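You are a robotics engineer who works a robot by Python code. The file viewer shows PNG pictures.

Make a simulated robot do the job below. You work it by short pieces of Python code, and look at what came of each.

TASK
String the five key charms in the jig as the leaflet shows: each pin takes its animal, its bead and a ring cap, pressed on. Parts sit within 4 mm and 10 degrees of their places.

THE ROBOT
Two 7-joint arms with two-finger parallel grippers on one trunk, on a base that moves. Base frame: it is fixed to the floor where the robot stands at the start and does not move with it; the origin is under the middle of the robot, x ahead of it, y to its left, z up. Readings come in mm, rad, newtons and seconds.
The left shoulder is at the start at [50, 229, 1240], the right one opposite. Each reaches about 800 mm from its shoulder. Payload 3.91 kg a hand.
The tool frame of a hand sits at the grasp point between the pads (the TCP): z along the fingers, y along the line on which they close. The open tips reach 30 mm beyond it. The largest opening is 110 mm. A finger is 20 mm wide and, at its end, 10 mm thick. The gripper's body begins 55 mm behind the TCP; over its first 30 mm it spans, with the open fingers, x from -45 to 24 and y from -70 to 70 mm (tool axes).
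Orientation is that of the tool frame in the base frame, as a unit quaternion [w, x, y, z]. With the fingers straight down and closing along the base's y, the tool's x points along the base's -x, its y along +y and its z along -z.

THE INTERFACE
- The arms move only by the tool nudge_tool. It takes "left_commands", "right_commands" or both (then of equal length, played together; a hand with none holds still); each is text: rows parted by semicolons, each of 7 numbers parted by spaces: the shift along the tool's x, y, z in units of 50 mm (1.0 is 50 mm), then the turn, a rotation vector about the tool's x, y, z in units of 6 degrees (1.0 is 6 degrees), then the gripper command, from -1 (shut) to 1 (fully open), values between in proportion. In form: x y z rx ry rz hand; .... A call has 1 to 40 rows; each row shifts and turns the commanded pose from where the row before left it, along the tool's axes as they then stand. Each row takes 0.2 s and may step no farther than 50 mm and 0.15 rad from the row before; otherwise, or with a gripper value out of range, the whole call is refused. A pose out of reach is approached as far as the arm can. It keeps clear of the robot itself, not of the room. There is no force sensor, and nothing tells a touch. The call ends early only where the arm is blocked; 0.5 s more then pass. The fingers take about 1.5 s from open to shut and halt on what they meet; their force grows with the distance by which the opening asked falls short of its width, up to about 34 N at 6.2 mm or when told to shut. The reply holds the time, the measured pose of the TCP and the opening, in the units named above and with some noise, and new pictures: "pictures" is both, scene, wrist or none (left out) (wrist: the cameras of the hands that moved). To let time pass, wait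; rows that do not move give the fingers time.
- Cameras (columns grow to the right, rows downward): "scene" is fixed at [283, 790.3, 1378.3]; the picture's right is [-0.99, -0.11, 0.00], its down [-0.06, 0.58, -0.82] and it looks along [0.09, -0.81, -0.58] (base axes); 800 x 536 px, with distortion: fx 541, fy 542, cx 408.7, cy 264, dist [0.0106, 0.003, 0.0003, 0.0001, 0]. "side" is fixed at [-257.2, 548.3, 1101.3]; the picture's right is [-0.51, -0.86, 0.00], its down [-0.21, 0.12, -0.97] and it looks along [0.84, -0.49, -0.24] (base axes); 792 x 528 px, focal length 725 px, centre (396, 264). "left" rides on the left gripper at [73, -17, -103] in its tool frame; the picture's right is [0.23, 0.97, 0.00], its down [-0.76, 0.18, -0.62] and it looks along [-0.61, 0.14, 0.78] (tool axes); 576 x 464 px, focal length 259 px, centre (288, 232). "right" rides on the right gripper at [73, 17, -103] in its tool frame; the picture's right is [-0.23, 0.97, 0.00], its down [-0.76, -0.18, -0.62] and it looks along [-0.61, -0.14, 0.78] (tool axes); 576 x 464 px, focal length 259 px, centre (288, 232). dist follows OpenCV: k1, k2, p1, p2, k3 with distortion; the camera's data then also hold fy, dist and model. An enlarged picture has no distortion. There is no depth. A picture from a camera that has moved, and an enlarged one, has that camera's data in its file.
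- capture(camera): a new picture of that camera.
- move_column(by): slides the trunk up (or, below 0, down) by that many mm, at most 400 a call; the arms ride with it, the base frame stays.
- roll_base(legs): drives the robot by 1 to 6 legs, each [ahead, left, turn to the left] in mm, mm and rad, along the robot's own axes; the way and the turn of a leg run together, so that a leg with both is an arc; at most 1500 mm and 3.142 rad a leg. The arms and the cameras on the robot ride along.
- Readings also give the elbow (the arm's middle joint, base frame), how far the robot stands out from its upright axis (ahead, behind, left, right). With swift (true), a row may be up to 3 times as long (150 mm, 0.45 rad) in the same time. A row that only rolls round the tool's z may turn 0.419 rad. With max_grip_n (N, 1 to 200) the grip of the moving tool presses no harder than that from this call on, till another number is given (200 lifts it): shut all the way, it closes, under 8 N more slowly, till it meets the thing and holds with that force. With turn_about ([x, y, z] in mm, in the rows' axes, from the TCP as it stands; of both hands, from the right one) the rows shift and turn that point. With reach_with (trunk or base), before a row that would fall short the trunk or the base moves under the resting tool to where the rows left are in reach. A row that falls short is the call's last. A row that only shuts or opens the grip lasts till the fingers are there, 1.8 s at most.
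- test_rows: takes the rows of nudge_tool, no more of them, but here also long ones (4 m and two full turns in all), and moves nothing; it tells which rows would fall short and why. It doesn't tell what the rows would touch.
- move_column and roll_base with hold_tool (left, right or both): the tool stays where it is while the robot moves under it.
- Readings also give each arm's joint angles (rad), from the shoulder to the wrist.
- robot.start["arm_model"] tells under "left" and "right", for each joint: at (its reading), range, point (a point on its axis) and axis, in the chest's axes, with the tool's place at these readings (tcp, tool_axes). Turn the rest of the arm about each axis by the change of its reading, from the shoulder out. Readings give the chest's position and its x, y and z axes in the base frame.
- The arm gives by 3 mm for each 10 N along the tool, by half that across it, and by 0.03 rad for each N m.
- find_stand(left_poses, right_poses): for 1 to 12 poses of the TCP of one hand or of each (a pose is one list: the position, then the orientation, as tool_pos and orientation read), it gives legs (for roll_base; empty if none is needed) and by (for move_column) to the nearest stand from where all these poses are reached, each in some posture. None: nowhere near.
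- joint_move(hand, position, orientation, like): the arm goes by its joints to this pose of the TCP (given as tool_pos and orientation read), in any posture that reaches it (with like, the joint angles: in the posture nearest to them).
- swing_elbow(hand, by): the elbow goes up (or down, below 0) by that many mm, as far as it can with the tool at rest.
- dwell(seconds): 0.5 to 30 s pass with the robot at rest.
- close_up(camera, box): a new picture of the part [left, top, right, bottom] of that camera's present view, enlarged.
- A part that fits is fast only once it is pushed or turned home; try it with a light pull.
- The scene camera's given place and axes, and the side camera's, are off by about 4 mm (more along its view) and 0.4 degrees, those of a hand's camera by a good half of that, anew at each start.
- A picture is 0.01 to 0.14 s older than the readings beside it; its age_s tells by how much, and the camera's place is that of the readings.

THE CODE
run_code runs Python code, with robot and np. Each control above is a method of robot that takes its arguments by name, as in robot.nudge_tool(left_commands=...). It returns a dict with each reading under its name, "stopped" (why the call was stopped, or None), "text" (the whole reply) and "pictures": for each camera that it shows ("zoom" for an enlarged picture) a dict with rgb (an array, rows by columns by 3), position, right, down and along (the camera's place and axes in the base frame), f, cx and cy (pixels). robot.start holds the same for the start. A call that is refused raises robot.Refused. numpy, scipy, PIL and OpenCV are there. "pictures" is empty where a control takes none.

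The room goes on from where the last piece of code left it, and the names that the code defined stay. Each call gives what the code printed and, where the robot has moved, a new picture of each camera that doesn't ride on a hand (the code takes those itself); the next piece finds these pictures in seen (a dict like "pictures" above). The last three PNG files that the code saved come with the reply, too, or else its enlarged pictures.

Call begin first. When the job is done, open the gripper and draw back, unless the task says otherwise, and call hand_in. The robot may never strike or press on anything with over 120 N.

Request:
begin()

```text
The code runs in /workdir/runs/start0.
time: 0.0
left_tool_pos: [398.4, 217.6, 1035.4]
left_orientation: [0.0, 0.0, 1.0, 0.0]
left_gripper_width: 110.0
left_joint angles: [1.641, 0.965, -1.703, 2.056, -1.571, 1.487, -2.053]
left_elbow: [242.2, 474.2, 1253.1]
right_tool_pos: [503.9, -154.5, 986.5]
right_orientation: [0.001, 0.0, 1.0, 0.0]
right_gripper_width: 110.0
right_joint angles: [0.881, 0.368, -0.721, 1.545, 0.845, -1.997, 0.728]
right_elbow: [286.3, -326.4, 1065.5]
trunk travel left (down, up): [-460.0, 43.0]
robot x, y, heading: [-3.4, -1.0, -0.0]
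stands out: [553.0, 295.0, 535.0, 401.0]
chest position: [-1.4, -0.7, 1239.6]
chest axes: [[1.0, 0.0, 0.0], [0.0, 1.0, 0.0], [0.0, 0.0, 1.0]]
at 0 s; pictures: scene, side
```

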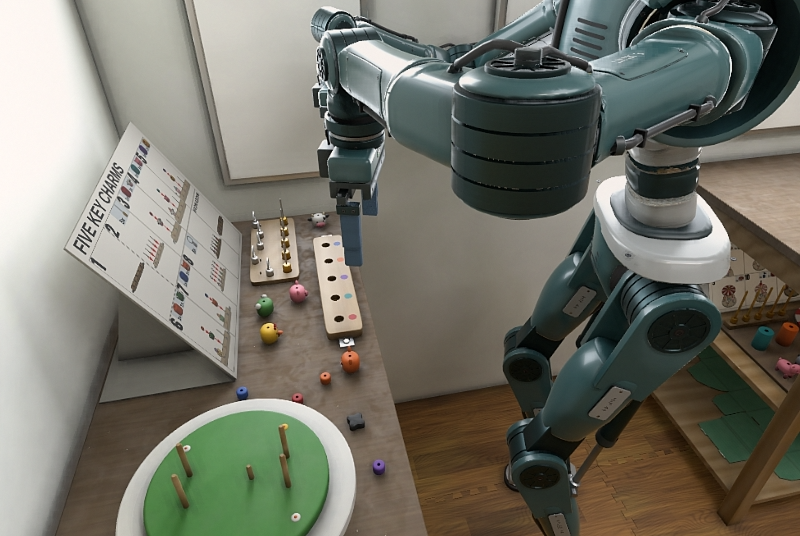

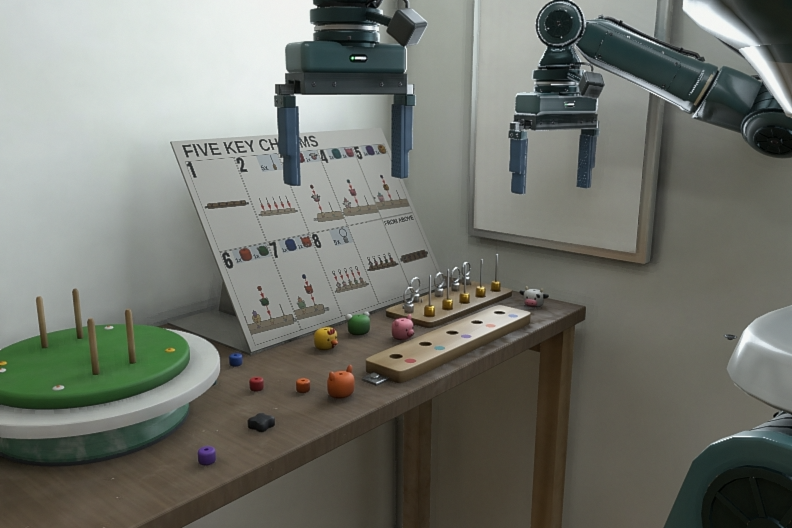

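```python
print(robot.start.keys())
print(robot.start['arm_model'])
r=robot.close_up(camera="side", box=[160,120,450,360])
from PIL import Image
Image.fromarray(r['pictures']['zoom']['rgb']).save('a.png')
print({k:(v if k!='rgb' else v.shape) for k,v in r['pictures']['zoom'].items()})
r=robot.close_up(camera="side", box=[200,240,590,480])
Image.fromarray(r['pictures']['zoom']['rgb']).save('b.png')
r=robot.close_up(camera="scene", box=[200,190,410,490])
Image.fromarray(r['pictures']['zoom']['rgb']).save('c.png')
```

```text
dict_keys(['stopped', 'text', 'time', 'left_tool_pos', 'left_orientation', 'left_gripper_width', 'left_joint angles', 'left_elbow', 'right_tool_pos', 'right_orientation', 'right_gripper_width', 'right_joint angles', 'right_elbow', 'trunk travel left (down, up)', 'robot x, y, heading', 'stands out', 'chest position', 'chest axes', 'pictures', 'arm_model'])
{'left': {'at': [1.64078, 0.96499, -1.70327, 2.05617, -1.5708, 1.48632, -2.05181], 'range': [[-1.15192, 2.96706], [-0.40143, 2.56563], [-2.56563, 2.56563], [0.03491, 2.51327], [-2.86234, 2.86234], [-2.00713, 2.00713], [-3.00197, 3.00197]], 'point': [[50.0, 164.6, 0.0], [50.0, 229.0, 0.0], [102.8, 305.4, 3.7], [242.5, 472.5, 10.9], [304.6, 397.1, 2.7], [398.9, 217.0, -14.5], [398.9, 217.0, -69.5]], 'axis': [[0.0, -1.0, 0.0], [-0.07, 0.0, 0.9975], [-0.5681, -0.822, -0.0398], [-0.0389, 0.0752, -0.9964], [-0.4621, 0.8828, 0.0846], [0.886, 0.4637, 0.0004], [-0.0002, -0.0004, 1.0]], 'slides': [False, False, False, False, False, False, False], 'tcp': [398.9, 217.1, -204.5], 'tool_axes': [[-1.0, -0.0012, -0.0002], [-0.0012, 1.0, 0.0004], [0.0002, 0.0004, -1.0]]}, 'right': {'at': [0.88104, 0.36792, -0.7203, 1.54374, 0.84404, -1.99596, 0.72728], 'range': [[-1.15192, 2.96706], [-0.40143, 2.56563], [-2.56563, 2.56563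], [0.03491, 2.51327], [-2.86234, 2.86234], [-2.00713, 2.00713], [-3.00197, 3.00197]], 'point': [[50.0, -164.6, 0.0], [50.0, -229.0, 0.0], [116.9, -262.4, -55.2], [286.4, -328.2, -175.5], [365.7, -277.6, -148.0], [504.5, -154.0, -63.8], [504.5, -154.0, -118.8]], 'axis': [[0.0, -1.0, 0.0], [-0.6364, 0.0, -0.7714], [0.7198, -0.3596, -0.5938], [0.2113, -0.7013, 0.6808], [0.6805, 0.6056, 0.4126], [0.6648, -0.747, 0.0001], [0.0001, 0.0, -1.0]], 'slides': [False, False, False, False, False, False, False], 'tcp': [504.5, -154.0, -253.8], 'tool_axes': [[-1.0, 0.0001, -0.0001], [0.0001, 1.0, 0.0], [0.0001, 0.0, -1.0]]}}
{'position': array([-257.2,  548.3, 1101.3]), 'right': array([-0.5068, -0.862 ,  0.    ]), 'down': array([-0.2059,  0.1211, -0.9711]), 'along': array([ 0.8371, -0.4922, -0.2388]), 'f': 1595.7, 'cx': 596.2, 'cy': 316.8, 'age_s': 0.098, 'rgb': (528, 792, 3)}
at 0 s; pictures: a.png, b.png, c.png
```

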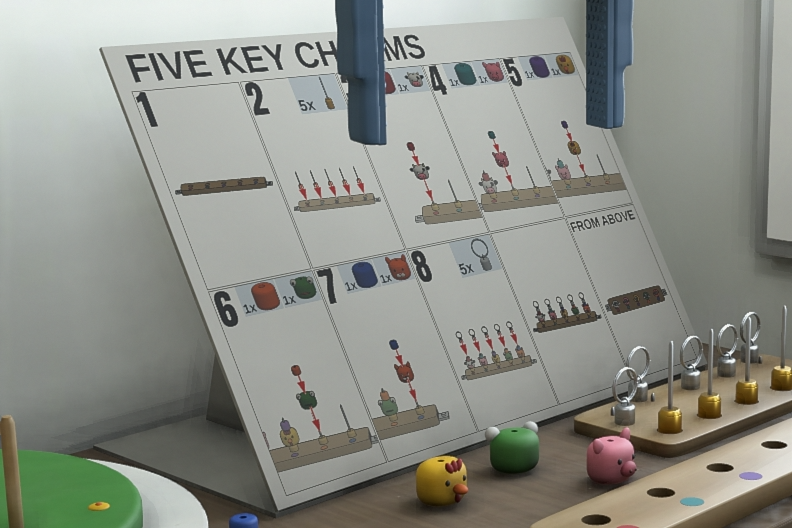

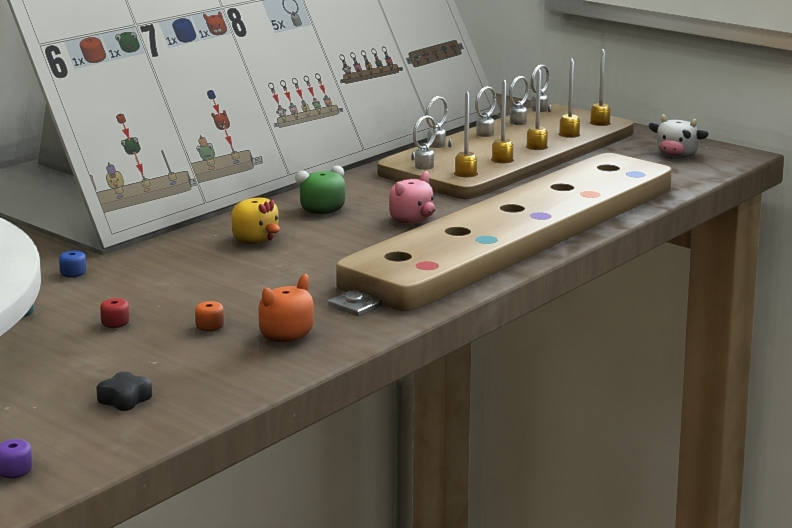

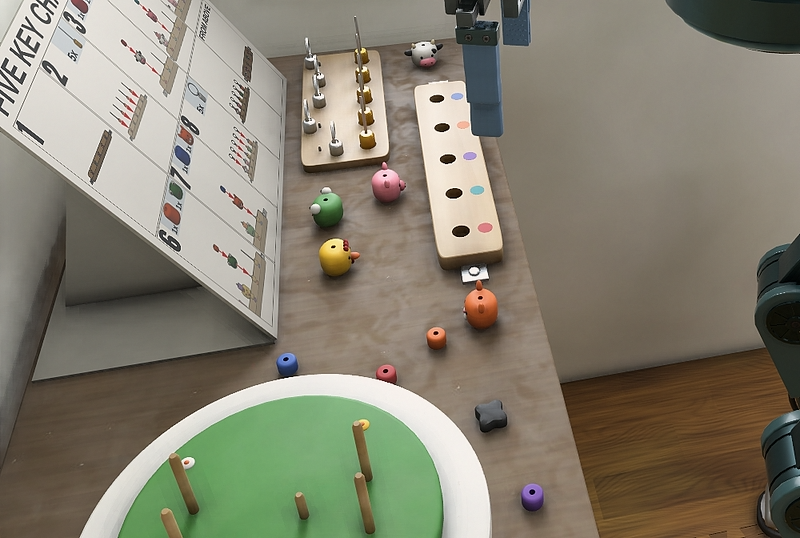

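```python
from PIL import Image
import cv2
def save(p,name,scale=1):
    im=Image.fromarray(p['rgb'] if isinstance(p,dict) else p)
    if scale!=1: im=im.resize((int(im.width*scale),int(im.height*scale)),Image.LANCZOS)
    im.save(name)
r=robot.capture(camera='left'); L0=r['pictures']['left']; save(L0,'a.png',1.5)
print({k:(v if k!='rgb' else v.shape) for k,v in L0.items()})
r=robot.capture(camera='right'); R0=r['pictures']['right']; save(R0,'b.png',1.5)
print({k:(v if k!='rgb' else v.shape) for k,v in R0.items()})
print(r['text'])
print({k:(v if k!='rgb' else v.shape) for k,v in robot.start['pictures']['scene'].items()})
```

```text
{'position': array([ 327.7,  200.6, 1138.3]), 'right': array([-2.287e-01,  9.735e-01,  4.000e-04]), 'down': array([0.7623, 0.1788, 0.6221]), 'along': array([ 0.6055,  0.1424, -0.783 ]), 'f': 258.6, 'cx': 288.0, 'cy': 232.0, 'age_s': 0.113, 'rgb': (464, 576, 3)}
{'position': array([ 430.9, -138.3, 1089.5]), 'right': array([2.274e-01, 9.738e-01, 8.000e-04]), 'down': array([ 0.7609, -0.1783,  0.6239]), 'along': array([ 0.6077, -0.1413, -0.7815]), 'f': 258.6, 'cx': 288.0, 'cy': 232.0, 'age_s': 0.098, 'rgb': (464, 576, 3)}
taken
{'position': array([ 283. ,  790.3, 1378.3]), 'right': array([-0.9942, -0.1071,  0.    ]), 'down': array([-0.0621,  0.576 , -0.8151]), 'along': array([ 0.0873, -0.8104, -0.5793]), 'f': 541.0, 'cx': 408.7, 'cy': 264.0, 'fy': 542.0, 'dist': array([0.0106, 0.003 , 0.0003, 0.0001, 0.    ]), 'model': 'radial', 'age_s': 0.101, 'rgb': (536, 800, 3)}
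at 0 s; pictures: a.png, b.png
```

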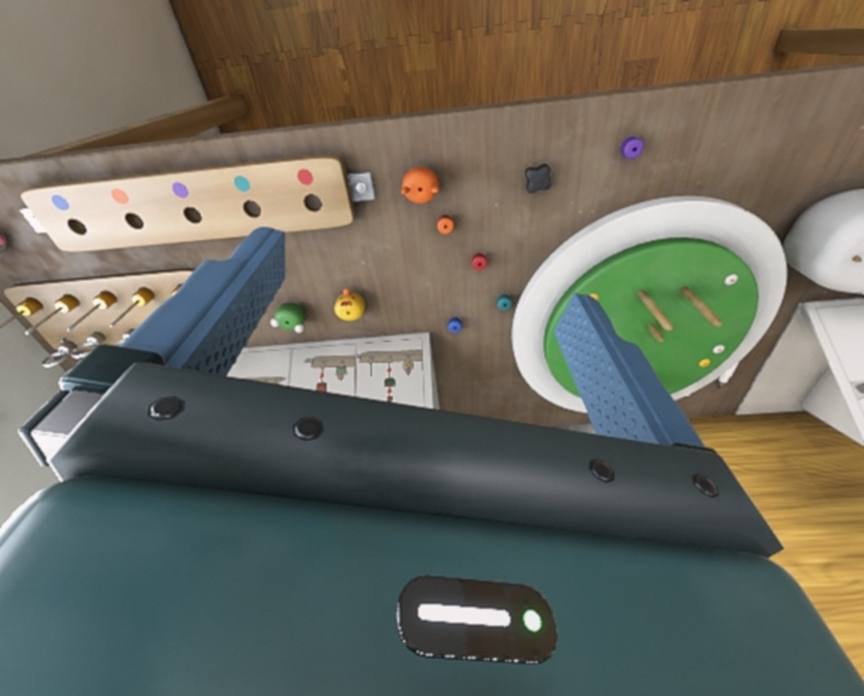

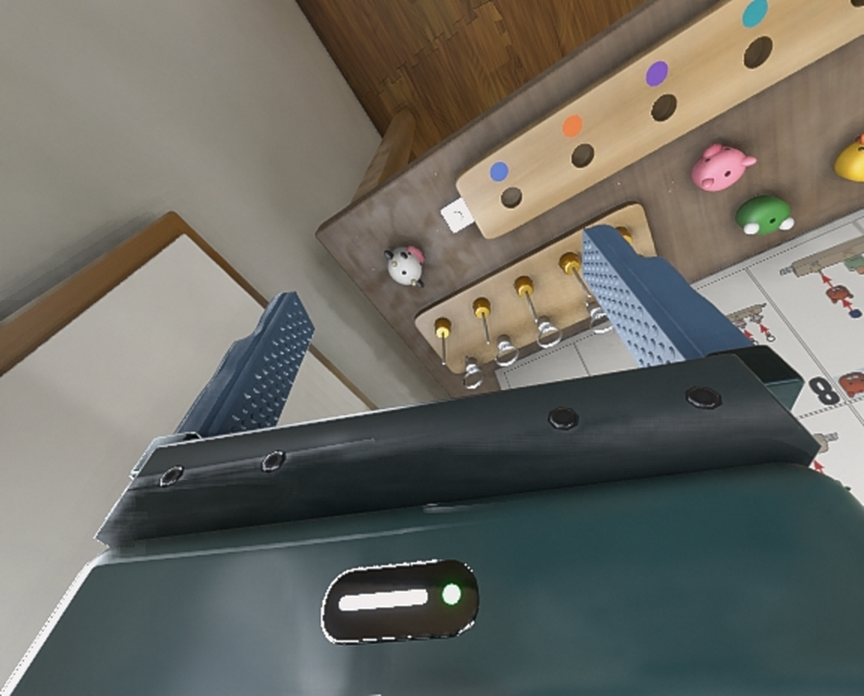

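```python
def zoom(cam,box,name=None):
    r=robot.close_up(camera=cam, box=[int(round(b)) for b in box]); p=r['pictures']['zoom']
    if name: save(p,name)
    return p
zoom('side',[285,135,417,223],'a.png');zoom('side',[215,225,365,335],'b.png');zoom('side',[325,205,445,295],'c.png')
```

```text
at 0 s; pictures: a.png, b.png, c.png
```

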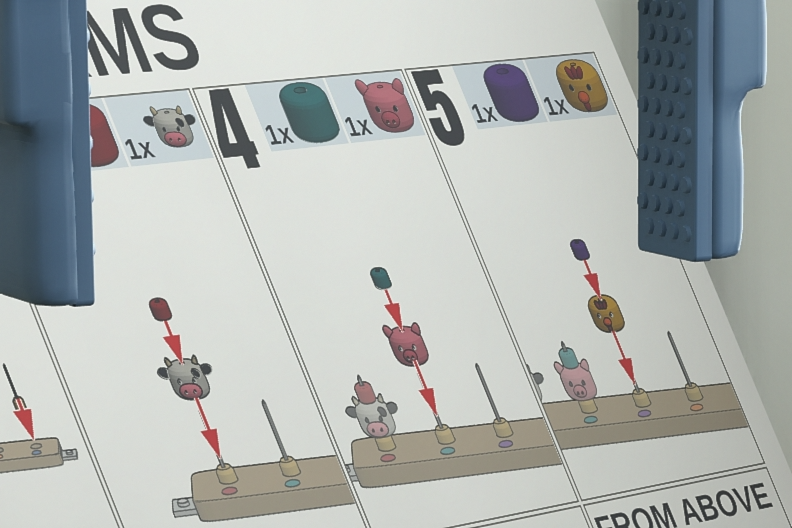

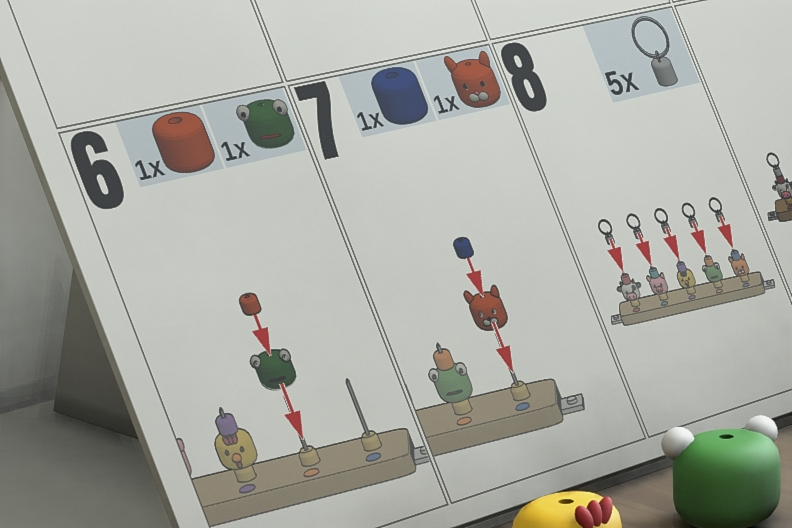

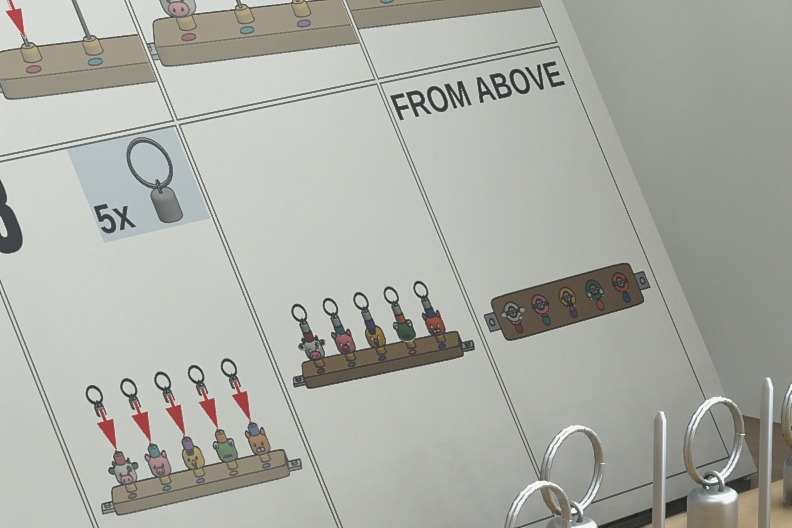

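```python
zoom('side',[362,240,432,286],'a.png');zoom('side',[385,245,517,333],'b.png');zoom('side',[190,145,322,233],'c.png')
```

```text
at 0 s; pictures: a.png, b.png, c.png
```

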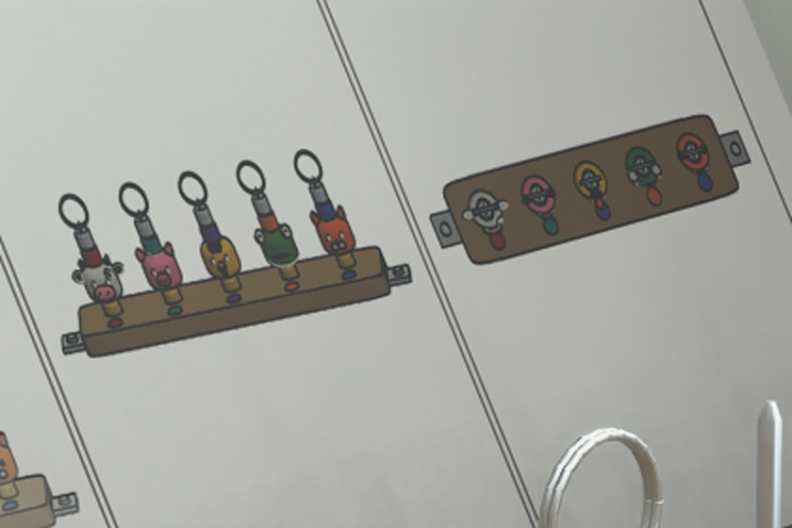

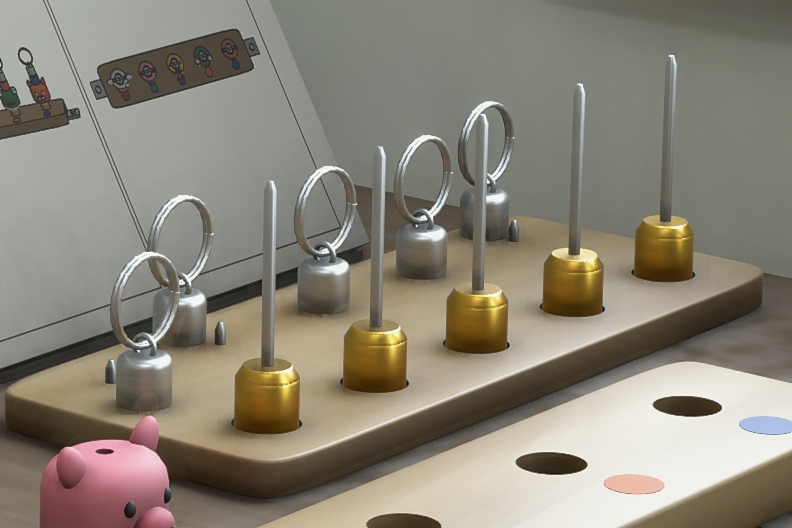

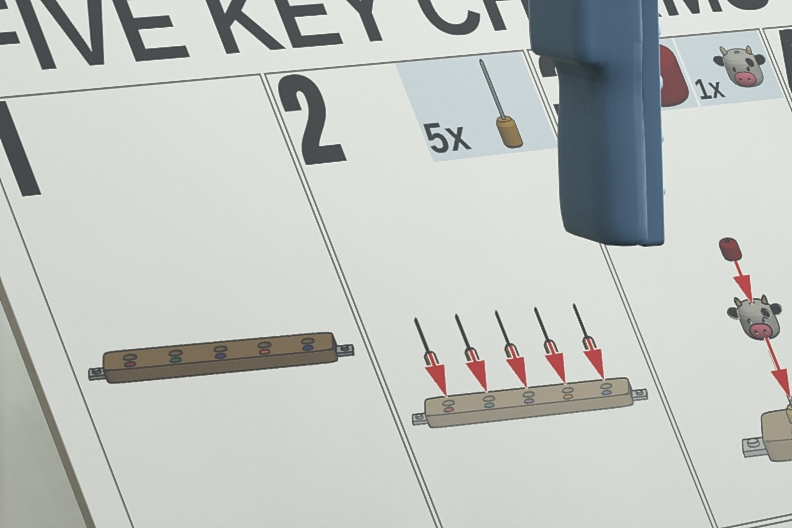

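```python
import time
from scipy.spatial.transform import Rotation as Rot
from scipy.optimize import least_squares
np.set_printoptions(precision=2,suppress=True,linewidth=150)
def camR(p): 
    M=np.array([p['right'],p['down'],p['along']],float).T
    U,_,Vt=np.linalg.svd(M); return U@Vt
def ray(p,u,v):
    fy=p.get('fy',p['f'])
    if 'dist' in p:
        K=np.array([[p['f'],0,p['cx']],[0,fy,p['cy']],[0,0,1]])
        x,y=cv2.undistortPoints(np.array([[[u,v]]],float),K,np.array(p['dist']))[0,0]
    else: x,y=(u-p['cx'])/p['f'],(v-p['cy'])/fy
    d=camR(p)@np.array([x,y,1.]); return np.array(p['position'],float),d/np.linalg.norm(d)
def proj(p,X):
    X=np.asarray(X,float); c=(X-np.array(p['position']))@camR(p)
    x,y=c[...,0]/c[...,2],c[...,1]/c[...,2]
    if 'dist' in p:
        k1,k2,p1,p2,k3=p['dist']; r2=x*x+y*y; s=1+k1*r2+k2*r2*r2+k3*r2**3
        x,y=x*s+2*p1*x*y+p2*(r2+2*x*x), y*s+p1*(r2+2*y*y)+2*p2*x*y
    return np.stack([p['cx']+p['f']*x,p['cy']+p.get('fy',p['f'])*y],-1)
def tri(obs):
    A=np.zeros((3,3));b=np.zeros(3);rs=[ray(*o) for o in obs]
    for o,d in rs:
        M=np.eye(3)-np.outer(d,d);A+=M;b+=M@o
    X=np.linalg.solve(A,b)
    return X,[round(float(np.linalg.norm(np.cross(X-o,d))),2) for o,d in rs]
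def onz(p,u,v,z):
    o,d=ray(p,u,v); return o+d*(z-o[2])/d[2]
Zs_rack=zoom('side',[385,245,517,333])
Zc_rack=zoom('scene',[225,195,357,285],'a.png')
Zc_jig=zoom('scene',[235,255,385,355],'b.png')
Zs_jig=zoom('side',[355,285,555,415],'c.png')
```

```text
at 0 s; pictures: a.png, b.png, c.png
```

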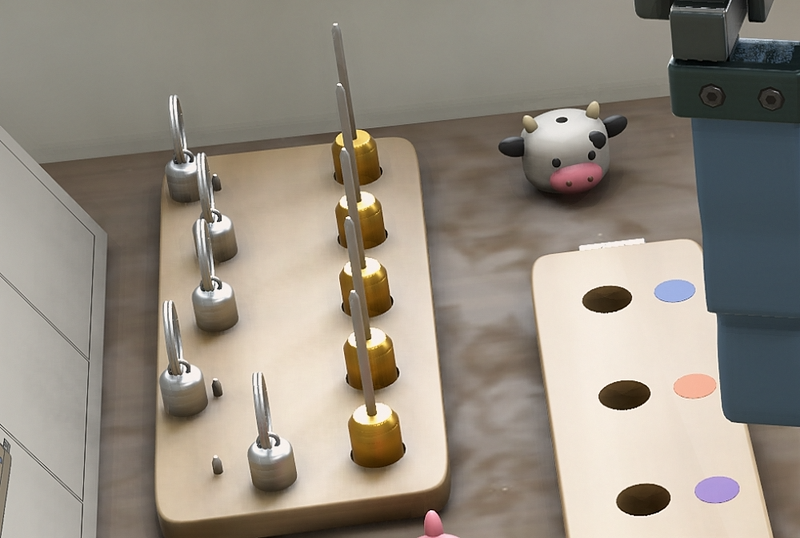

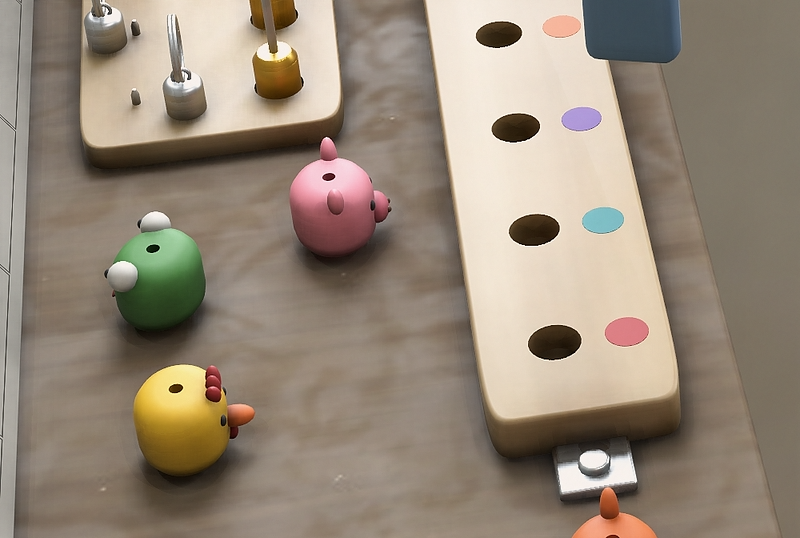

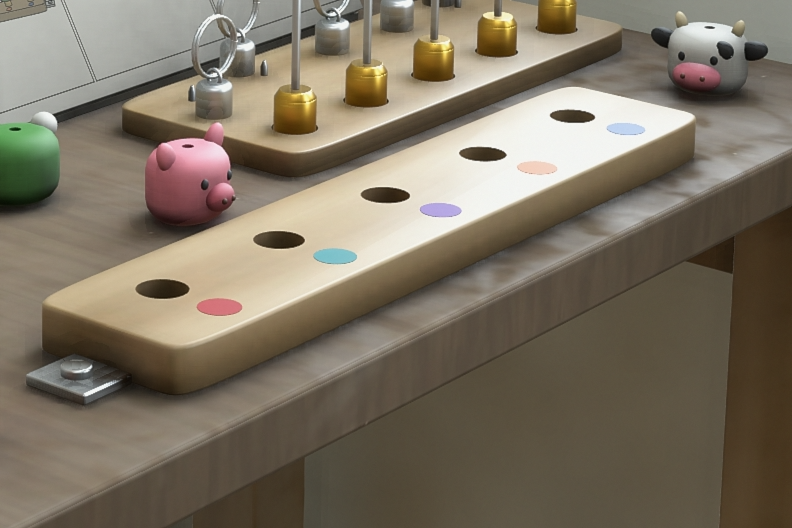

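```python
print('holes')
hs=[(162,289),(279,240),(385,195),(483,154),(572,116)]
hc=[(Zc_jig,554.5,342.5),(Zc_jig,534,229.5),(Zc_jig,515.5,127.5),(Zc_jig,498.5,34),(Zc_rack,607,299)]
for a,b in zip(hs,hc): print(tri([(Zs_jig,*a),b]))
print('dots')
for a,b in zip([(219,307),(335,256),(441,210)],[(627,331),(603,220),(581,118)]): print(tri([(Zs_jig,*a),(Zc_jig,*b)]))
print('pin tips')
for a,b in zip([(271,181),(380,147),(483,115),(581,84),(671,55)],[(354,291),(349,218),(345,149),(340,84),(336,23)]): print(tri([(Zs_rack,*a),(Zc_rack,*b)]))
print('pin shoulder')
for a,b in zip([(268,365),(377,326),(478,290),(575,254),(666,221)],[(371,414),(367,338),(362,267),(357,200),(352,138)]): print(tri([(Zs_rack,*a),(Zc_rack,*b)]))
print('pig hole',tri([(Zs_jig,188,146),(Zc_jig,329,177)]))
print('frog hole',tri([(Zs_jig,14,129),(Zc_jig,153,248)]))
print('cow hole',tri([(Zs_jig,709,27),(Zc_rack,561.5,120)]))
print('ring tops')
for a,b in zip([(148,252),(186,195),(329,166),(428,135),(491,101)],[(260,372),(168,300),(203,219),(202,152),(175,94)]): print(tri([(Zs_rack,*a),(Zc_rack,*b)]))
print('pegs')
for a,b in zip([(111,360),(221,321),(515,220)],[(216,456),(216,379),(216,175)]): print(tri([(Zs_rack,*a),(Zc_rack,*b)]))
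```

```text
holes
(array([473.4 , 118.42, 775.24]), [0.65, 0.65])
(array([492.23,  62.93, 775.06]), [0.39, 0.39])
(array([510.88,   7.92, 775.07]), [0.09, 0.09])
(array([529.72, -47.62, 774.87]), [0.17, 0.17])
(array([ 548.11, -102.24,  775.02]), [0.48, 0.48])
dots
(array([451.75, 110.63, 775.12]), [0.79, 0.79])
(array([470.52,  55.38, 774.99]), [0.34, 0.34])
(array([489.5 ,  -0.31, 774.73]), [0.14, 0.14])
pin tips
(array([601.57, -14.22, 831.9 ]), [0.48, 0.48])
(array([615.8 , -55.95, 831.75]), [0.72, 0.72])
(array([629.82, -97.72, 831.75]), [0.81, 0.81])
(array([ 644.46, -140.11,  831.66]), [1.04, 1.04])
(array([ 658.48, -181.33,  831.97]), [0.99, 0.99])
pin shoulder
(array([602.75, -14.82, 784.78]), [0.36, 0.36])
(array([616.53, -56.66, 784.82]), [0.49, 0.49])
(array([630.75, -98.35, 784.68]), [0.47, 0.47])
(array([ 645.13, -140.47,  784.76]), [0.73, 0.73])
(array([ 659.61, -182.44,  784.53]), [1.0, 1.0])
pig hole (array([562.36,  55.97, 786.17]), [0.12, 0.12])
frog hole (array([607.8 , 100.43, 787.36]), [0.53, 0.53])
cow hole (array([ 587.44, -201.96,  785.12]), [0.93, 0.93])
ring tops
(array([629.11,   3.31, 810.54]), [0.41, 0.41])
(array([671.47, -33.98, 810.11]), [0.01, 0.01])
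(array([676.34, -81.93, 810.46]), [0.08, 0.08])
(array([ 691.28, -124.47,  810.19]), [0.25, 0.25])
(array([ 713.87, -161.95,  810.34]), [0.39, 0.39])
pegs
(array([648.81,   2.38, 776.83]), [0.04, 0.04])
(array([662.87, -39.33, 776.93]), [0.43, 0.43])
(array([ 705.37, -164.75,  776.6 ]), [0.92, 0.92])
at 0 s; pictures: none, as the robot has not moved
```

```python
S0=robot.start['pictures']['scene'];D0=robot.start['pictures']['side']
print('wb corner',tri([(S0,222,185),(D0,470,237)]))
print('leaflet BL',tri([(S0,236,378),(D0,250,352)]))
print('leaflet TL',tri([(S0,65,249),(D0,171,142)]))
print('leaflet TR',tri([(S0,131,123),(D0,382,128)]))
print('leaflet BR',onz(S0,242,234,757))
for uv in [(585,306),(400,397),(140,527)]: print('edge',onz(D0,*uv,756))
for uv in [(240,222),(330,211)]: print('right end',onz(S0,*uv,756))
for uv in [(395,402),(510,383)]: print('wall-floor',onz(S0,*uv,0))
for n,a,b in [('fox',(350,355),(341,373)),('orange',(325,375),(303,380)),('red',(298,397),(257,379)),('blue',(242,390),(236,354)),('purple',(379,464),(207,449)),('star',(356,419),(261,418)),('chick',(268,328),(325,329))]:
    print(n,tri([(S0,*a),(D0,*b)]))
rs=[robot.dwell(seconds=0.5) for i in range(10)]
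for k in ['left_tool_pos','right_tool_pos','left_orientation','right_orientation','robot x, y, heading','chest position','left_joint angles']:
    a=np.array([r[k] for r in rs]); print(k,np.array2string(a.mean(0),precision=4),np.array2string(a.std(0),precision=4))
print(np.array([r['left_tool_pos'] for r in rs]))
print(rs[-1]['text'])
```

```text
wb corner (array([ 808.04, -236.18,  828.12]), [1.21, 1.21])
leaflet BL (array([599.83, 261.38, 768.66]), [2.6, 2.6])
leaflet TL (array([ 734.92,  312.31, 1028.12]), [0.53, 0.53])
leaflet TR (array([ 873.32,  -85.6 , 1025.89]), [3.58, 3.58])
leaflet BR [ 744.48 -150.9   757.  ]
edge [ 553.9  -282.34  756.  ]
edge [402.55 155.1  756.  ]
edge [292.85 464.15 756.  ]
right end [ 767.43 -200.22  756.  ]
right end [ 579.4  -269.82  756.  ]
wall-floor [ 452.38 -368.14   -0.  ]
wall-floor [  78.87 -489.94    0.  ]
fox (array([435.38, 212.21, 786.73]), [1.39, 1.39])
orange (array([467.64, 244.89, 773.76]), [1.72, 1.72])
red (array([496.18, 290.03, 774.01]), [1.43, 1.43])
blue (array([579.25, 287.51, 776.5 ]), [1.07, 1.07])
purple (array([364.43, 385.72, 772.97]), [2.61, 2.61])
star (array([407.19, 317.36, 769.84]), [2.49, 2.49])
chick (array([578.69, 165.95, 787.79]), [0.28, 0.28])
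left_tool_pos [ 398.41  217.58 1035.41] [0.03 0.04 0.03]
right_tool_pos [ 504.  -154.5  986.5] [0. 0. 0.]
left_orientation [0. 0. 1. 0.] [0. 0. 0. 0.]
right_orientation [0.001 0.    1.    0.   ] [0. 0. 0. 0.]
robot x, y, heading [-3.4 -1.   0. ] [0. 0. 0.]
chest position [  -1.4   -0.7 1239.6] [0. 0. 0.]
left_joint angles [ 1.641  0.965 -1.703  2.056 -1.571  1.487 -2.053] [0. 0. 0. 0. 0. 0. 0.]
[[ 398.5  217.5 1035.5]
 [ 398.4  217.5 1035.4]
 [ 398.4  217.6 1035.4]
 [ 398.4  217.6 1035.4]
 [ 398.4  217.6 1035.4]
 [ 398.4  217.6 1035.4]
 [ 398.4  217.6 1035.4]
 [ 398.4  217.6 1035.4]
 [ 398.4  217.6 1035.4]
 [ 398.4  217.6 1035.4]]
time: 5.1
left_tool_pos: [398.4, 217.6, 1035.4]
left_orientation: [0.0, 0.0, 1.0, 0.0]
left_gripper_width: 110.0
left_joint angles: [1.641, 0.965, -1.703, 2.056, -1.571, 1.487, -2.053]
left_elbow: [242.2, 474.2, 1253.1]
right_tool_pos: [504.0, -154.5, 986.5]
right_orientation: [0.001, 0.0, 1.0, 0.0]
right_gripper_width: 110.0
right_joint angles: [0.881, 0.368, -0.721, 1.545, 0.845, -1.997, 0.728]
right_elbow: [286.3, -326.4, 1065.5]
trunk travel left (down, up): [-460.0, 43.0]
robot x, y, heading: [-3.4, -1.0, -0.0]
stands out: [553.0, 295.0, 535.0, 401.0]
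chest position: [-1.4, -0.7, 1239.6]
chest axes: [[1.0, 0.0, 0.0], [0.0, 1.0, 0.0], [0.0, 0.0, 1.0]]
at 5 s; pictures: scene, side
```

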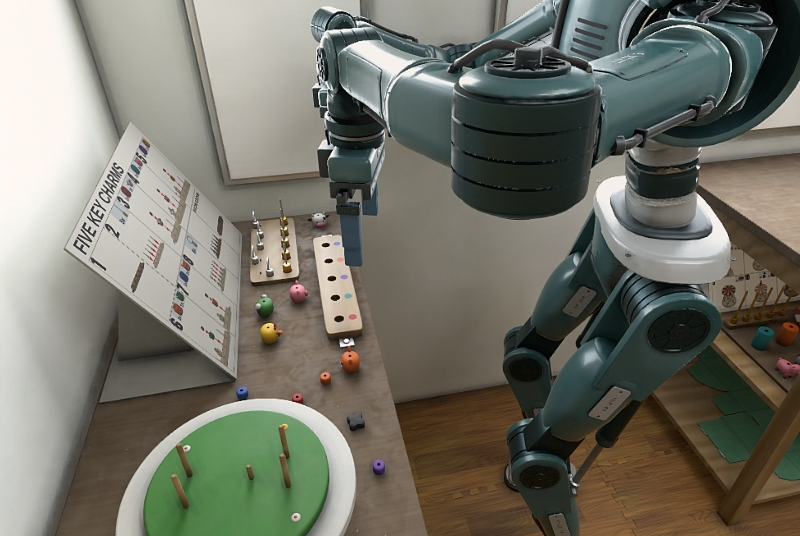

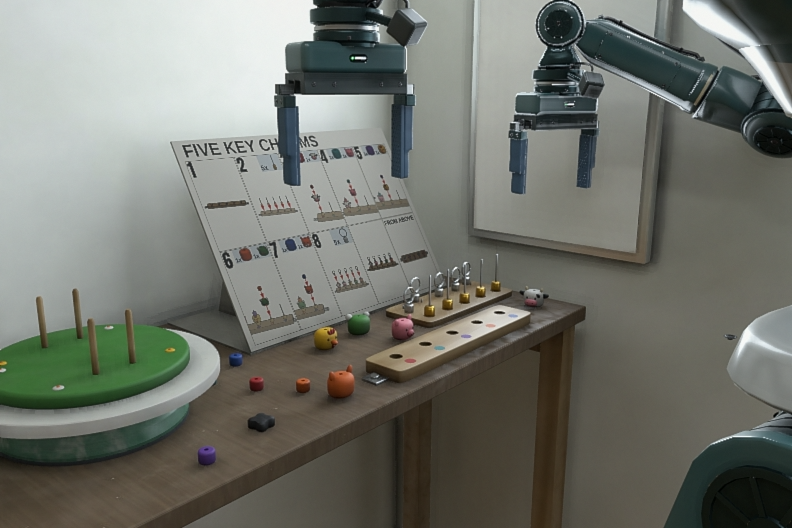

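```python
TH=np.radians(18.72); O=np.array([510.85,7.88,0]); RT=Rot.from_euler('z',TH).as_matrix()
def toT(X): return (np.asarray(X,float)-O)@RT
def frT(X): return np.asarray(X,float)@RT.T+O
def ony(p,u,v,y):
    o,d=ray(p,u,v); return o+d*(y-o[1])/d[1]
for n,uv in [('leg',(725,522)),('shelf corner',(657,402)),('wheel',(505,478))]: X=onz(S0,*uv,0);print(n,X,toT(X))
for n,uv in [('top',(700,187)),('top',(800,270))]: X=onz(S0,*uv,750);print(n,X,toT(X))
for n,uv in [('waist',(662,215)),('hipfront',(595,205))]: print(n,ony(S0,*uv,0))
for n,uv in [('knee',(540,472)),('kneefront',(508,460)),('hip',(680,330))]: print(n,ony(S0,*uv,110))
for cam in ['left','right']:
    p=robot.capture(camera=cam)['pictures'][cam]; r=rs[-1]
    q=r[cam+'_orientation']; R=Rot.from_quat([q[1],q[2],q[3],q[0]]).as_matrix()
    print(cam,(p['position']-np.array(r[cam+'_tool_pos']))@R, np.array2string(R.T@camR(p),precision=4))
print(robot.test_rows(right_commands="-2 0 2 0 0 0 1"))
```

```text
leg [-458.86  -67.92    0.  ] [-942.73  239.43    0.  ]
shelf corner [-388.91 -460.37    0.  ] [-1002.44  -154.7      0.  ]
wheel [ 108.95 -132.16    0.  ] [-425.58   -3.65    0.  ]
top [-309.36 -495.79  750.  ] [-938.47 -213.78  750.  ]
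top [-387.72 -151.    750.  ] [-902.03  137.92  750.  ]
waist [-38.68   0.   940.23]
hipfront [ 67.74   0.   952.1 ]
knee [ 87.36 110.   393.84]
kneefront [154.86 110.   423.31]
hip [-74.43 110.   797.29]
left [  70.7  -17.  -102.9] [[ 0.2286 -0.7623 -0.6056]
 [ 0.9735  0.1788  0.1425]
 [-0.0004 -0.6221  0.7829]]
right [  72.89   16.2  -103.15] [[-0.2275 -0.7621 -0.6061]
 [ 0.9738 -0.1783 -0.1413]
 [-0.0004 -0.6224  0.7827]]
{'stopped': None, 'text': 'every row is in reach', 'every row is in reach': '', 'pictures': {}}
at 5 s; pictures: scene, side
```

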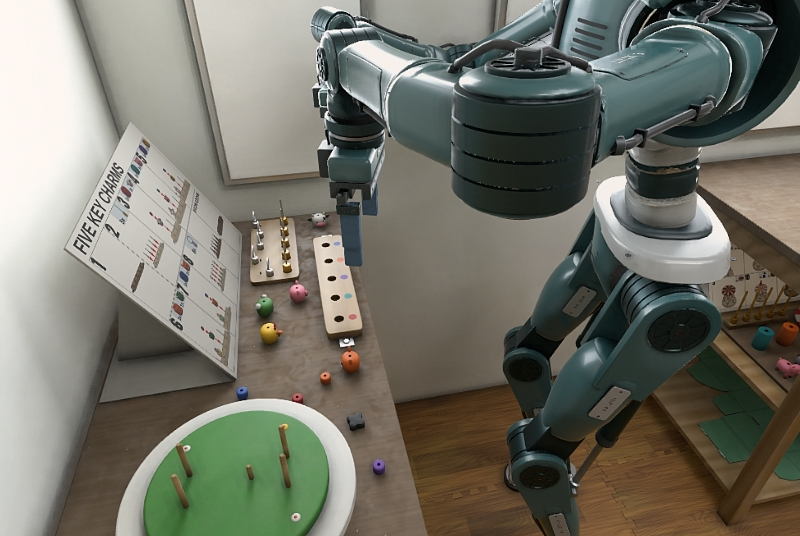

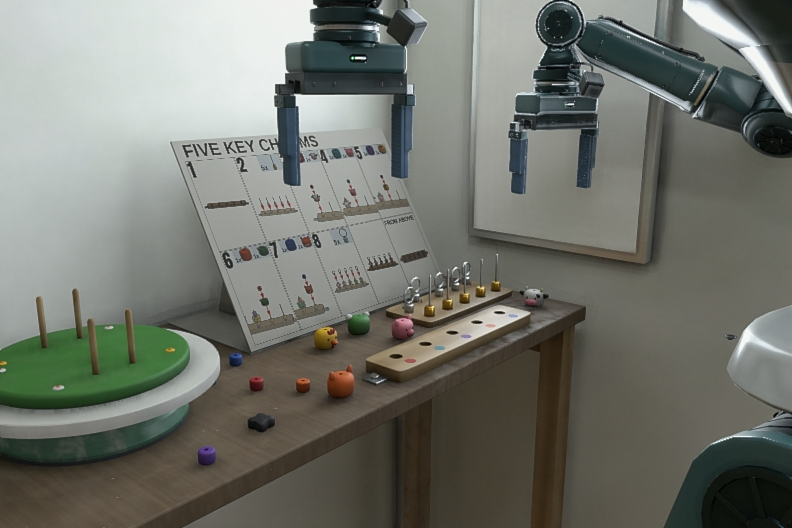

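```python
ST={}
def upd(r):
    for k,v in r.items():
        if k not in('pictures',): ST[k]=v
    if r.get('stopped'): print('STOPPED:',r['stopped'])
    return r
r=upd(robot.roll_base(legs=[[0,0,0.3267],[110,0,0]]))
print(r['text'])
print(toT(r['right_elbow']),toT(r['right_tool_pos']),toT(r['left_tool_pos']),toT(r['chest position']))
```

```text
time: 7.6
left_tool_pos: [412.9, 369.2, 1034.3]
left_orientation: [0.0, -0.163, 0.987, 0.001]
left_gripper_width: 110.0
left_joint angles: [1.641, 0.965, -1.703, 2.056, -1.571, 1.487, -2.053]
left_elbow: [183.9, 558.5, 1249.5]
right_tool_pos: [632.0, 51.5, 986.7]
right_orientation: [0.001, -0.163, 0.987, -0.001]
right_gripper_width: 110.0
right_joint angles: [0.881, 0.368, -0.721, 1.545, 0.845, -1.997, 0.728]
right_elbow: [478.8, -181.1, 1065.0]
trunk travel left (down, up): [-460.0, 43.0]
robot x, y, heading: [104.8, 37.0, 0.325]
stands out: [553.0, 295.0, 535.0, 400.0]
chest position: [104.5, 35.6, 1240.1]
chest axes: [[0.9475, 0.3199, -0.0007], [-0.3199, 0.9475, 0.0], [0.0007, 0.0003, 1.0]]
[ -91.01 -168.7  1065.  ] [128.74   2.43 986.7 ] [  23.2   373.64 1034.3 ] [-375.96  156.67 1240.1 ]
at 8 s; pictures: scene, side
```

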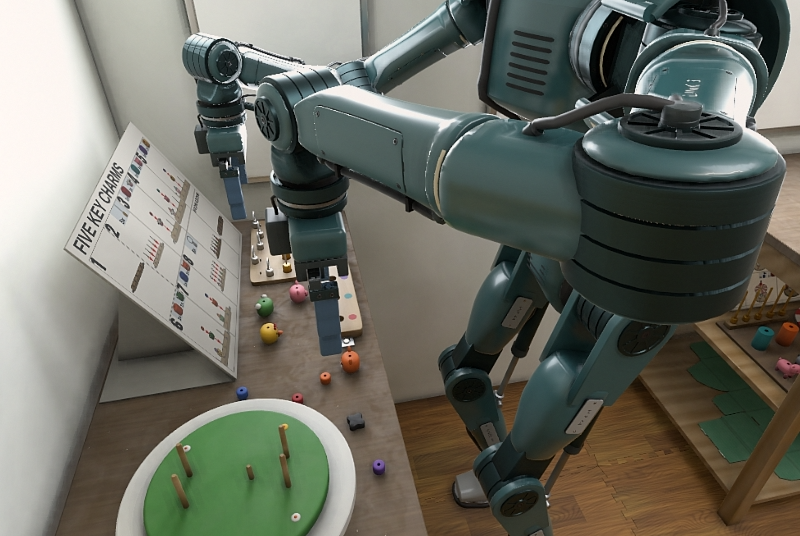

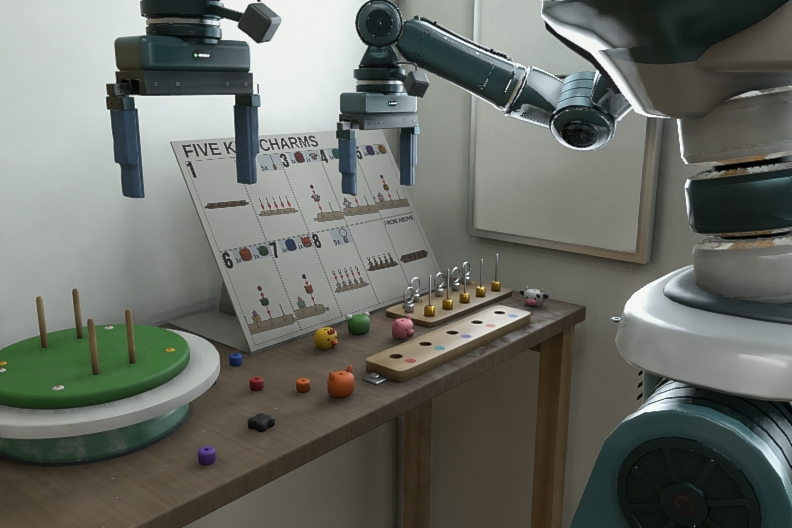

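```python
from scipy.spatial.transform import Slerp
R0_=np.diag([-1.,1,-1])
GR={'left':1.0,'right':1.0}
def q2R(q): return Rot.from_quat([q[1],q[2],q[3],q[0]]).as_matrix()
def pose(h):  # table frame
    return toT(ST[h+'_tool_pos']), RT.T@q2R(ST[h+'_orientation'])
def ori(yaw=0,pitch=0,roll=0):
    # table-frame orientation: yaw about z, pitch about the tool's y, roll about the tool's x (deg)
    return Rot.from_euler('z',yaw,degrees=True).as_matrix()@R0_@Rot.from_euler('YX',[pitch,roll],degrees=True).as_matrix()
def g_of(w): return float(np.clip(w/55.-1,-1,1))
def mkrows(p0,R0,p1,R1,g,step=25,astep=0.10,ease=True):
    rv=Rot.from_matrix(R0.T@R1).as_rotvec(); d=p1-p0
    n=int(max(1,np.ceil(np.linalg.norm(d)/step),np.ceil(np.linalg.norm(rv)/astep)))
    rows=[];R=R0.copy()
    for i in range(n):
        s=R.T@(d/n)/50; t=np.degrees(rv/n)/6
        rows.append(' '.join('%.5f'%x for x in [*s,*t,g])); R=R@Rot.from_rotvec(rv/n).as_matrix()
    return rows
def send(h,rows,**kw):
    r=None
    for i in range(0,len(rows),40):
        r=upd(robot.nudge_tool(**{h+'_commands':'; '.join(rows[i:i+40])},**kw))
        if r.get('stopped'): break
    return r
def goto(h,p=None,R=None,step=25,astep=0.1,w=None,fine=0,tol=0.15,quiet=False,**kw):
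    p0,Rc=pose(h)
    p=p0 if p is None else np.array(p,float); R=Rc if R is None else R
    if w is not None: GR[h]=g_of(w)
    r=send(h,mkrows(p0,Rc,p,R,GR[h],step,astep),**kw)
    for i in range(fine):
        if r.get('stopped'): break
        p0,Rc=pose(h); ea=np.linalg.norm(Rot.from_matrix(Rc.T@R).as_rotvec())
        if np.linalg.norm(p-p0)<tol and ea<0.003: break
        if np.linalg.norm(p-p0)>6: print('far off');break
        r=send(h,mkrows(p0,Rc,p,R,GR[h])+['0 0 0 0 0 0 %.5f'%GR[h]])
    if not quiet: rep(h,p,R)
    return r
def rep(h,p=None,R=None):
    p0,Rc=pose(h); s='%s T%s w=%.1f elbow%s'%(h,p0,ST[h+'_gripper_width'],toT(ST[h+'_elbow']).round(0))
    if p is not None: s+=' err%s %s deg'%(p0-p,np.degrees(Rot.from_matrix(Rc@R.T).as_rotvec()))
    print(s,'t=%.0f'%ST['time'])
goto('left',[-170,420,1100],ori(0))
goto('right',[20,0,920],ori(0))
for i in range(3):
    r=upd(robot.dwell(seconds=0.5)); rep('right'); print(r['chest position'])
print(ST['right_joint angles'],ST['left_joint angles'])
p=robot.capture(camera='right')['pictures']['right']; save(p,'a.png',1.5)
```

```text
left T[-100.93  403.67 1078.5 ] w=110.0 elbow[-222.  677. 1254.] err[ 69.07 -16.33 -21.5 ] [ 0.09 -0.13  0.04] deg t=9
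right T[ 18.8   -0.44 919.4 ] w=110.0 elbow[-145. -245. 1056.] err[-1.2  -0.44 -0.6 ] [-0.15 -0.21  0.04] deg t=11
right T[ 18.43  -0.31 919.5 ] w=110.0 elbow[-145. -242. 1054.] t=11
[103.9, 36.6, 1238.4]
right T[ 18.43  -0.31 919.5 ] w=110.0 elbow[-145. -242. 1054.] t=12
[103.9, 36.6, 1238.4]
right T[ 18.43  -0.31 919.5 ] w=110.0 elbow[-145. -242. 1054.] t=12
[103.9, 36.6, 1238.4]
[0.728, 0.646, -0.977, 1.951, 0.967, -1.792, 1.033] [1.724, 1.292, -1.602, 2.512, -1.454, 1.604, -1.918]
at 12 s; pictures: scene, side, a.png
```

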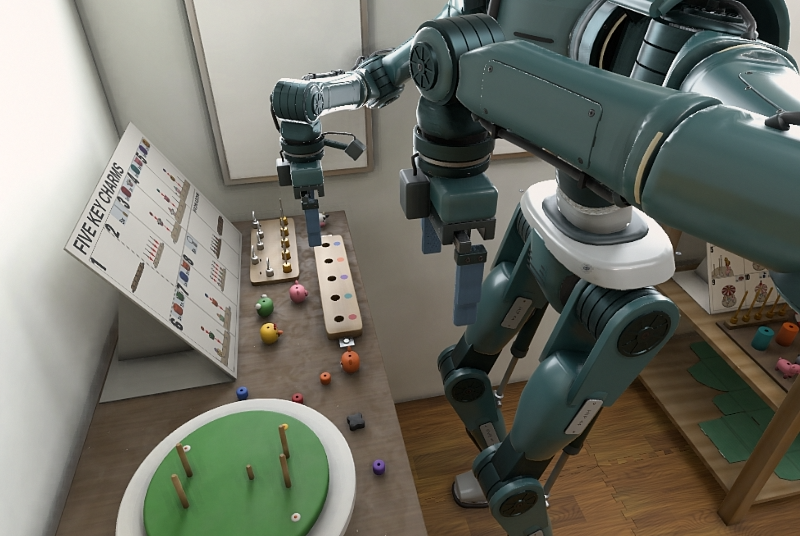

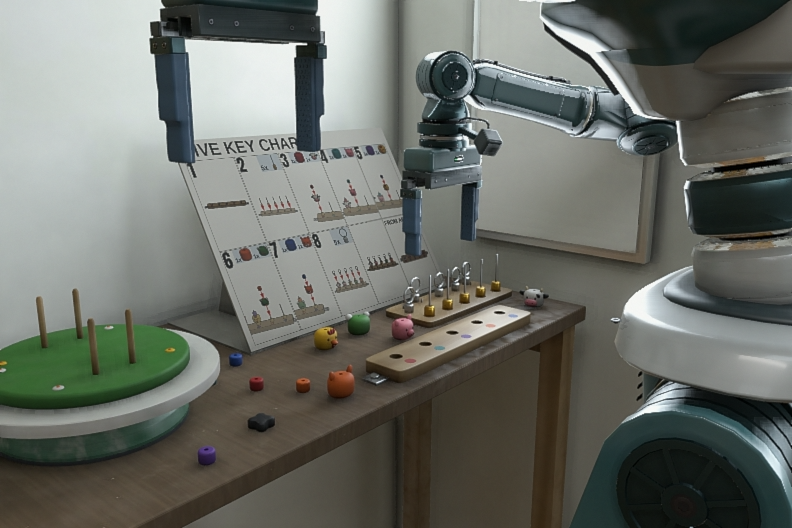

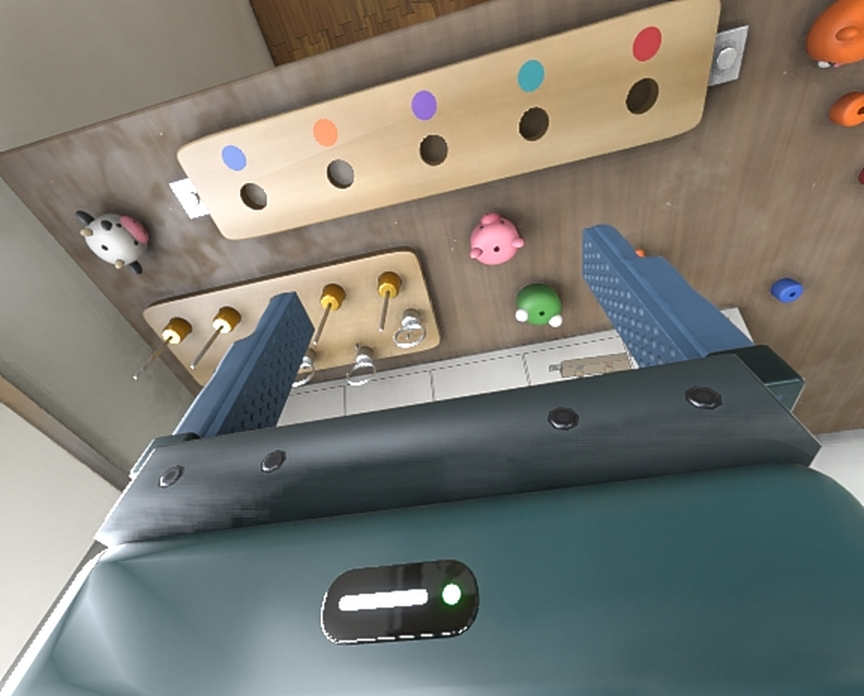

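```python
r=upd(robot.roll_base(legs=[[0,95,0]]))
print(r['text']); rep('right'); rep('left'); print(toT(r['chest position']))
```

```text
time: 14.2
left_tool_pos: [254.8, 445.5, 1076.4]
left_orientation: [0.0, -0.163, 0.987, 0.0]
left_gripper_width: 110.0
left_joint angles: [1.724, 1.292, -1.602, 2.512, -1.454, 1.606, -1.918]
left_elbow: [53.3, 667.6, 1256.5]
right_tool_pos: [499.3, 100.7, 919.6]
right_orientation: [0.001, -0.163, 0.987, -0.001]
right_gripper_width: 110.0
right_joint angles: [0.728, 0.646, -0.977, 1.95, 0.967, -1.792, 1.033]
right_elbow: [423.6, -186.6, 1055.3]
trunk travel left (down, up): [-459.0, 44.0]
robot x, y, heading: [76.5, 123.4, 0.324]
stands out: [442.0, 295.0, 579.0, 472.0]
chest position: [74.9, 123.8, 1238.6]
chest axes: [[0.947, 0.3212, 0.0], [-0.3212, 0.947, -0.0004], [-0.0001, 0.0004, 1.0]]
right T[ 18.85  91.62 919.6 ] w=110.0 elbow[-145. -156. 1055.] t=14
left T[-102.05  496.65 1076.4 ] w=110.0 elbow[-222.  772. 1256.] t=14
[-375.68  249.7  1238.6 ]
at 14 s; pictures: scene, side
```

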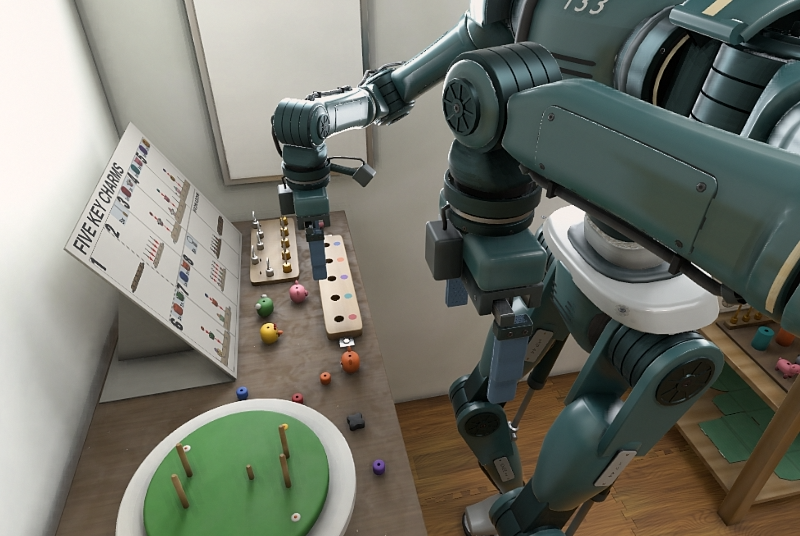

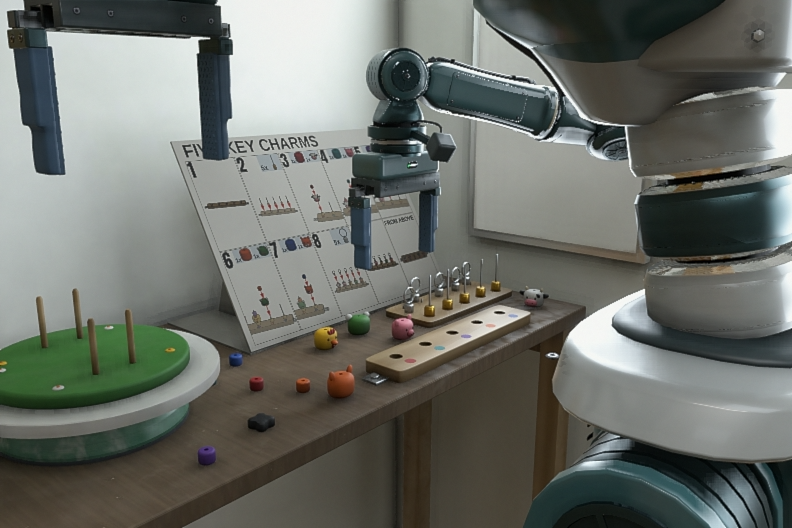

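```python
CAM={}  # calibrated camera in the tool frame
CAM['right']=dict(t=np.array([73.,17,-103]),R=None)
def rawT(p):
    q=dict(p); q['position']=toT(p['position'])
    for k in('right','down','along'): q[k]=RT.T@np.array(p[k])
    return q
def shot(cam,box=None):
    if box is None: p=robot.capture(camera=cam)['pictures'][cam]
    else: p=robot.close_up(camera=cam,box=[int(round(b)) for b in box])['pictures']['zoom']
    q=rawT(p); q['cam']=cam
    if cam in('left','right'): q['tool']=pose(cam)
    return q
SZ={'right':(576,464),'left':(576,464),'side':(792,528),'scene':(800,536)}
def boxat(cam,uv,z):
    W,H=SZ[cam]; w,h=W/z,H/z
    l=np.clip(uv[0]-w/2,0,W-w); t=np.clip(uv[1]-h/2,0,H-h)
    return [l,t,l+w,t+h]
goto('right',[10,58,860],ori(0),fine=4)
t0=time.time()
f=shot('right'); save(f,'a.png',1.5)
pt,Rt=f['tool']; print((f['position']-pt)@Rt, Rt.T@camR(f))
z=shot('right',boxat('right',proj(f,[-11,58,775]),4)); save(z,'b.png'); print(time.time()-t0,z['f'],z['cx'],z['cy'],z['position'],f['position'])
print(proj(z,[[0,58.3,775],[-23,58.3,775]]))
```

```text
right T[  9.9   58.65 861.1 ] w=110.0 elbow[-178. -175. 1049.] err[-0.1   0.65  1.1 ] [ 0.02  0.11 -0.08] deg t=17
[  74.24   16.78 -103.45] [[-0.23 -0.76 -0.61]
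 [ 0.97 -0.18 -0.14]
 [ 0.   -0.63  0.78]]
1.9020609855651855 1034.5 316.0 656.0 [-64.11  75.49 964.7 ] [-64.11  75.49 964.7 ]
[[305.07 292.29]
 [273.24 160.31]]
at 17 s; pictures: scene, side, a.png, b.png
```

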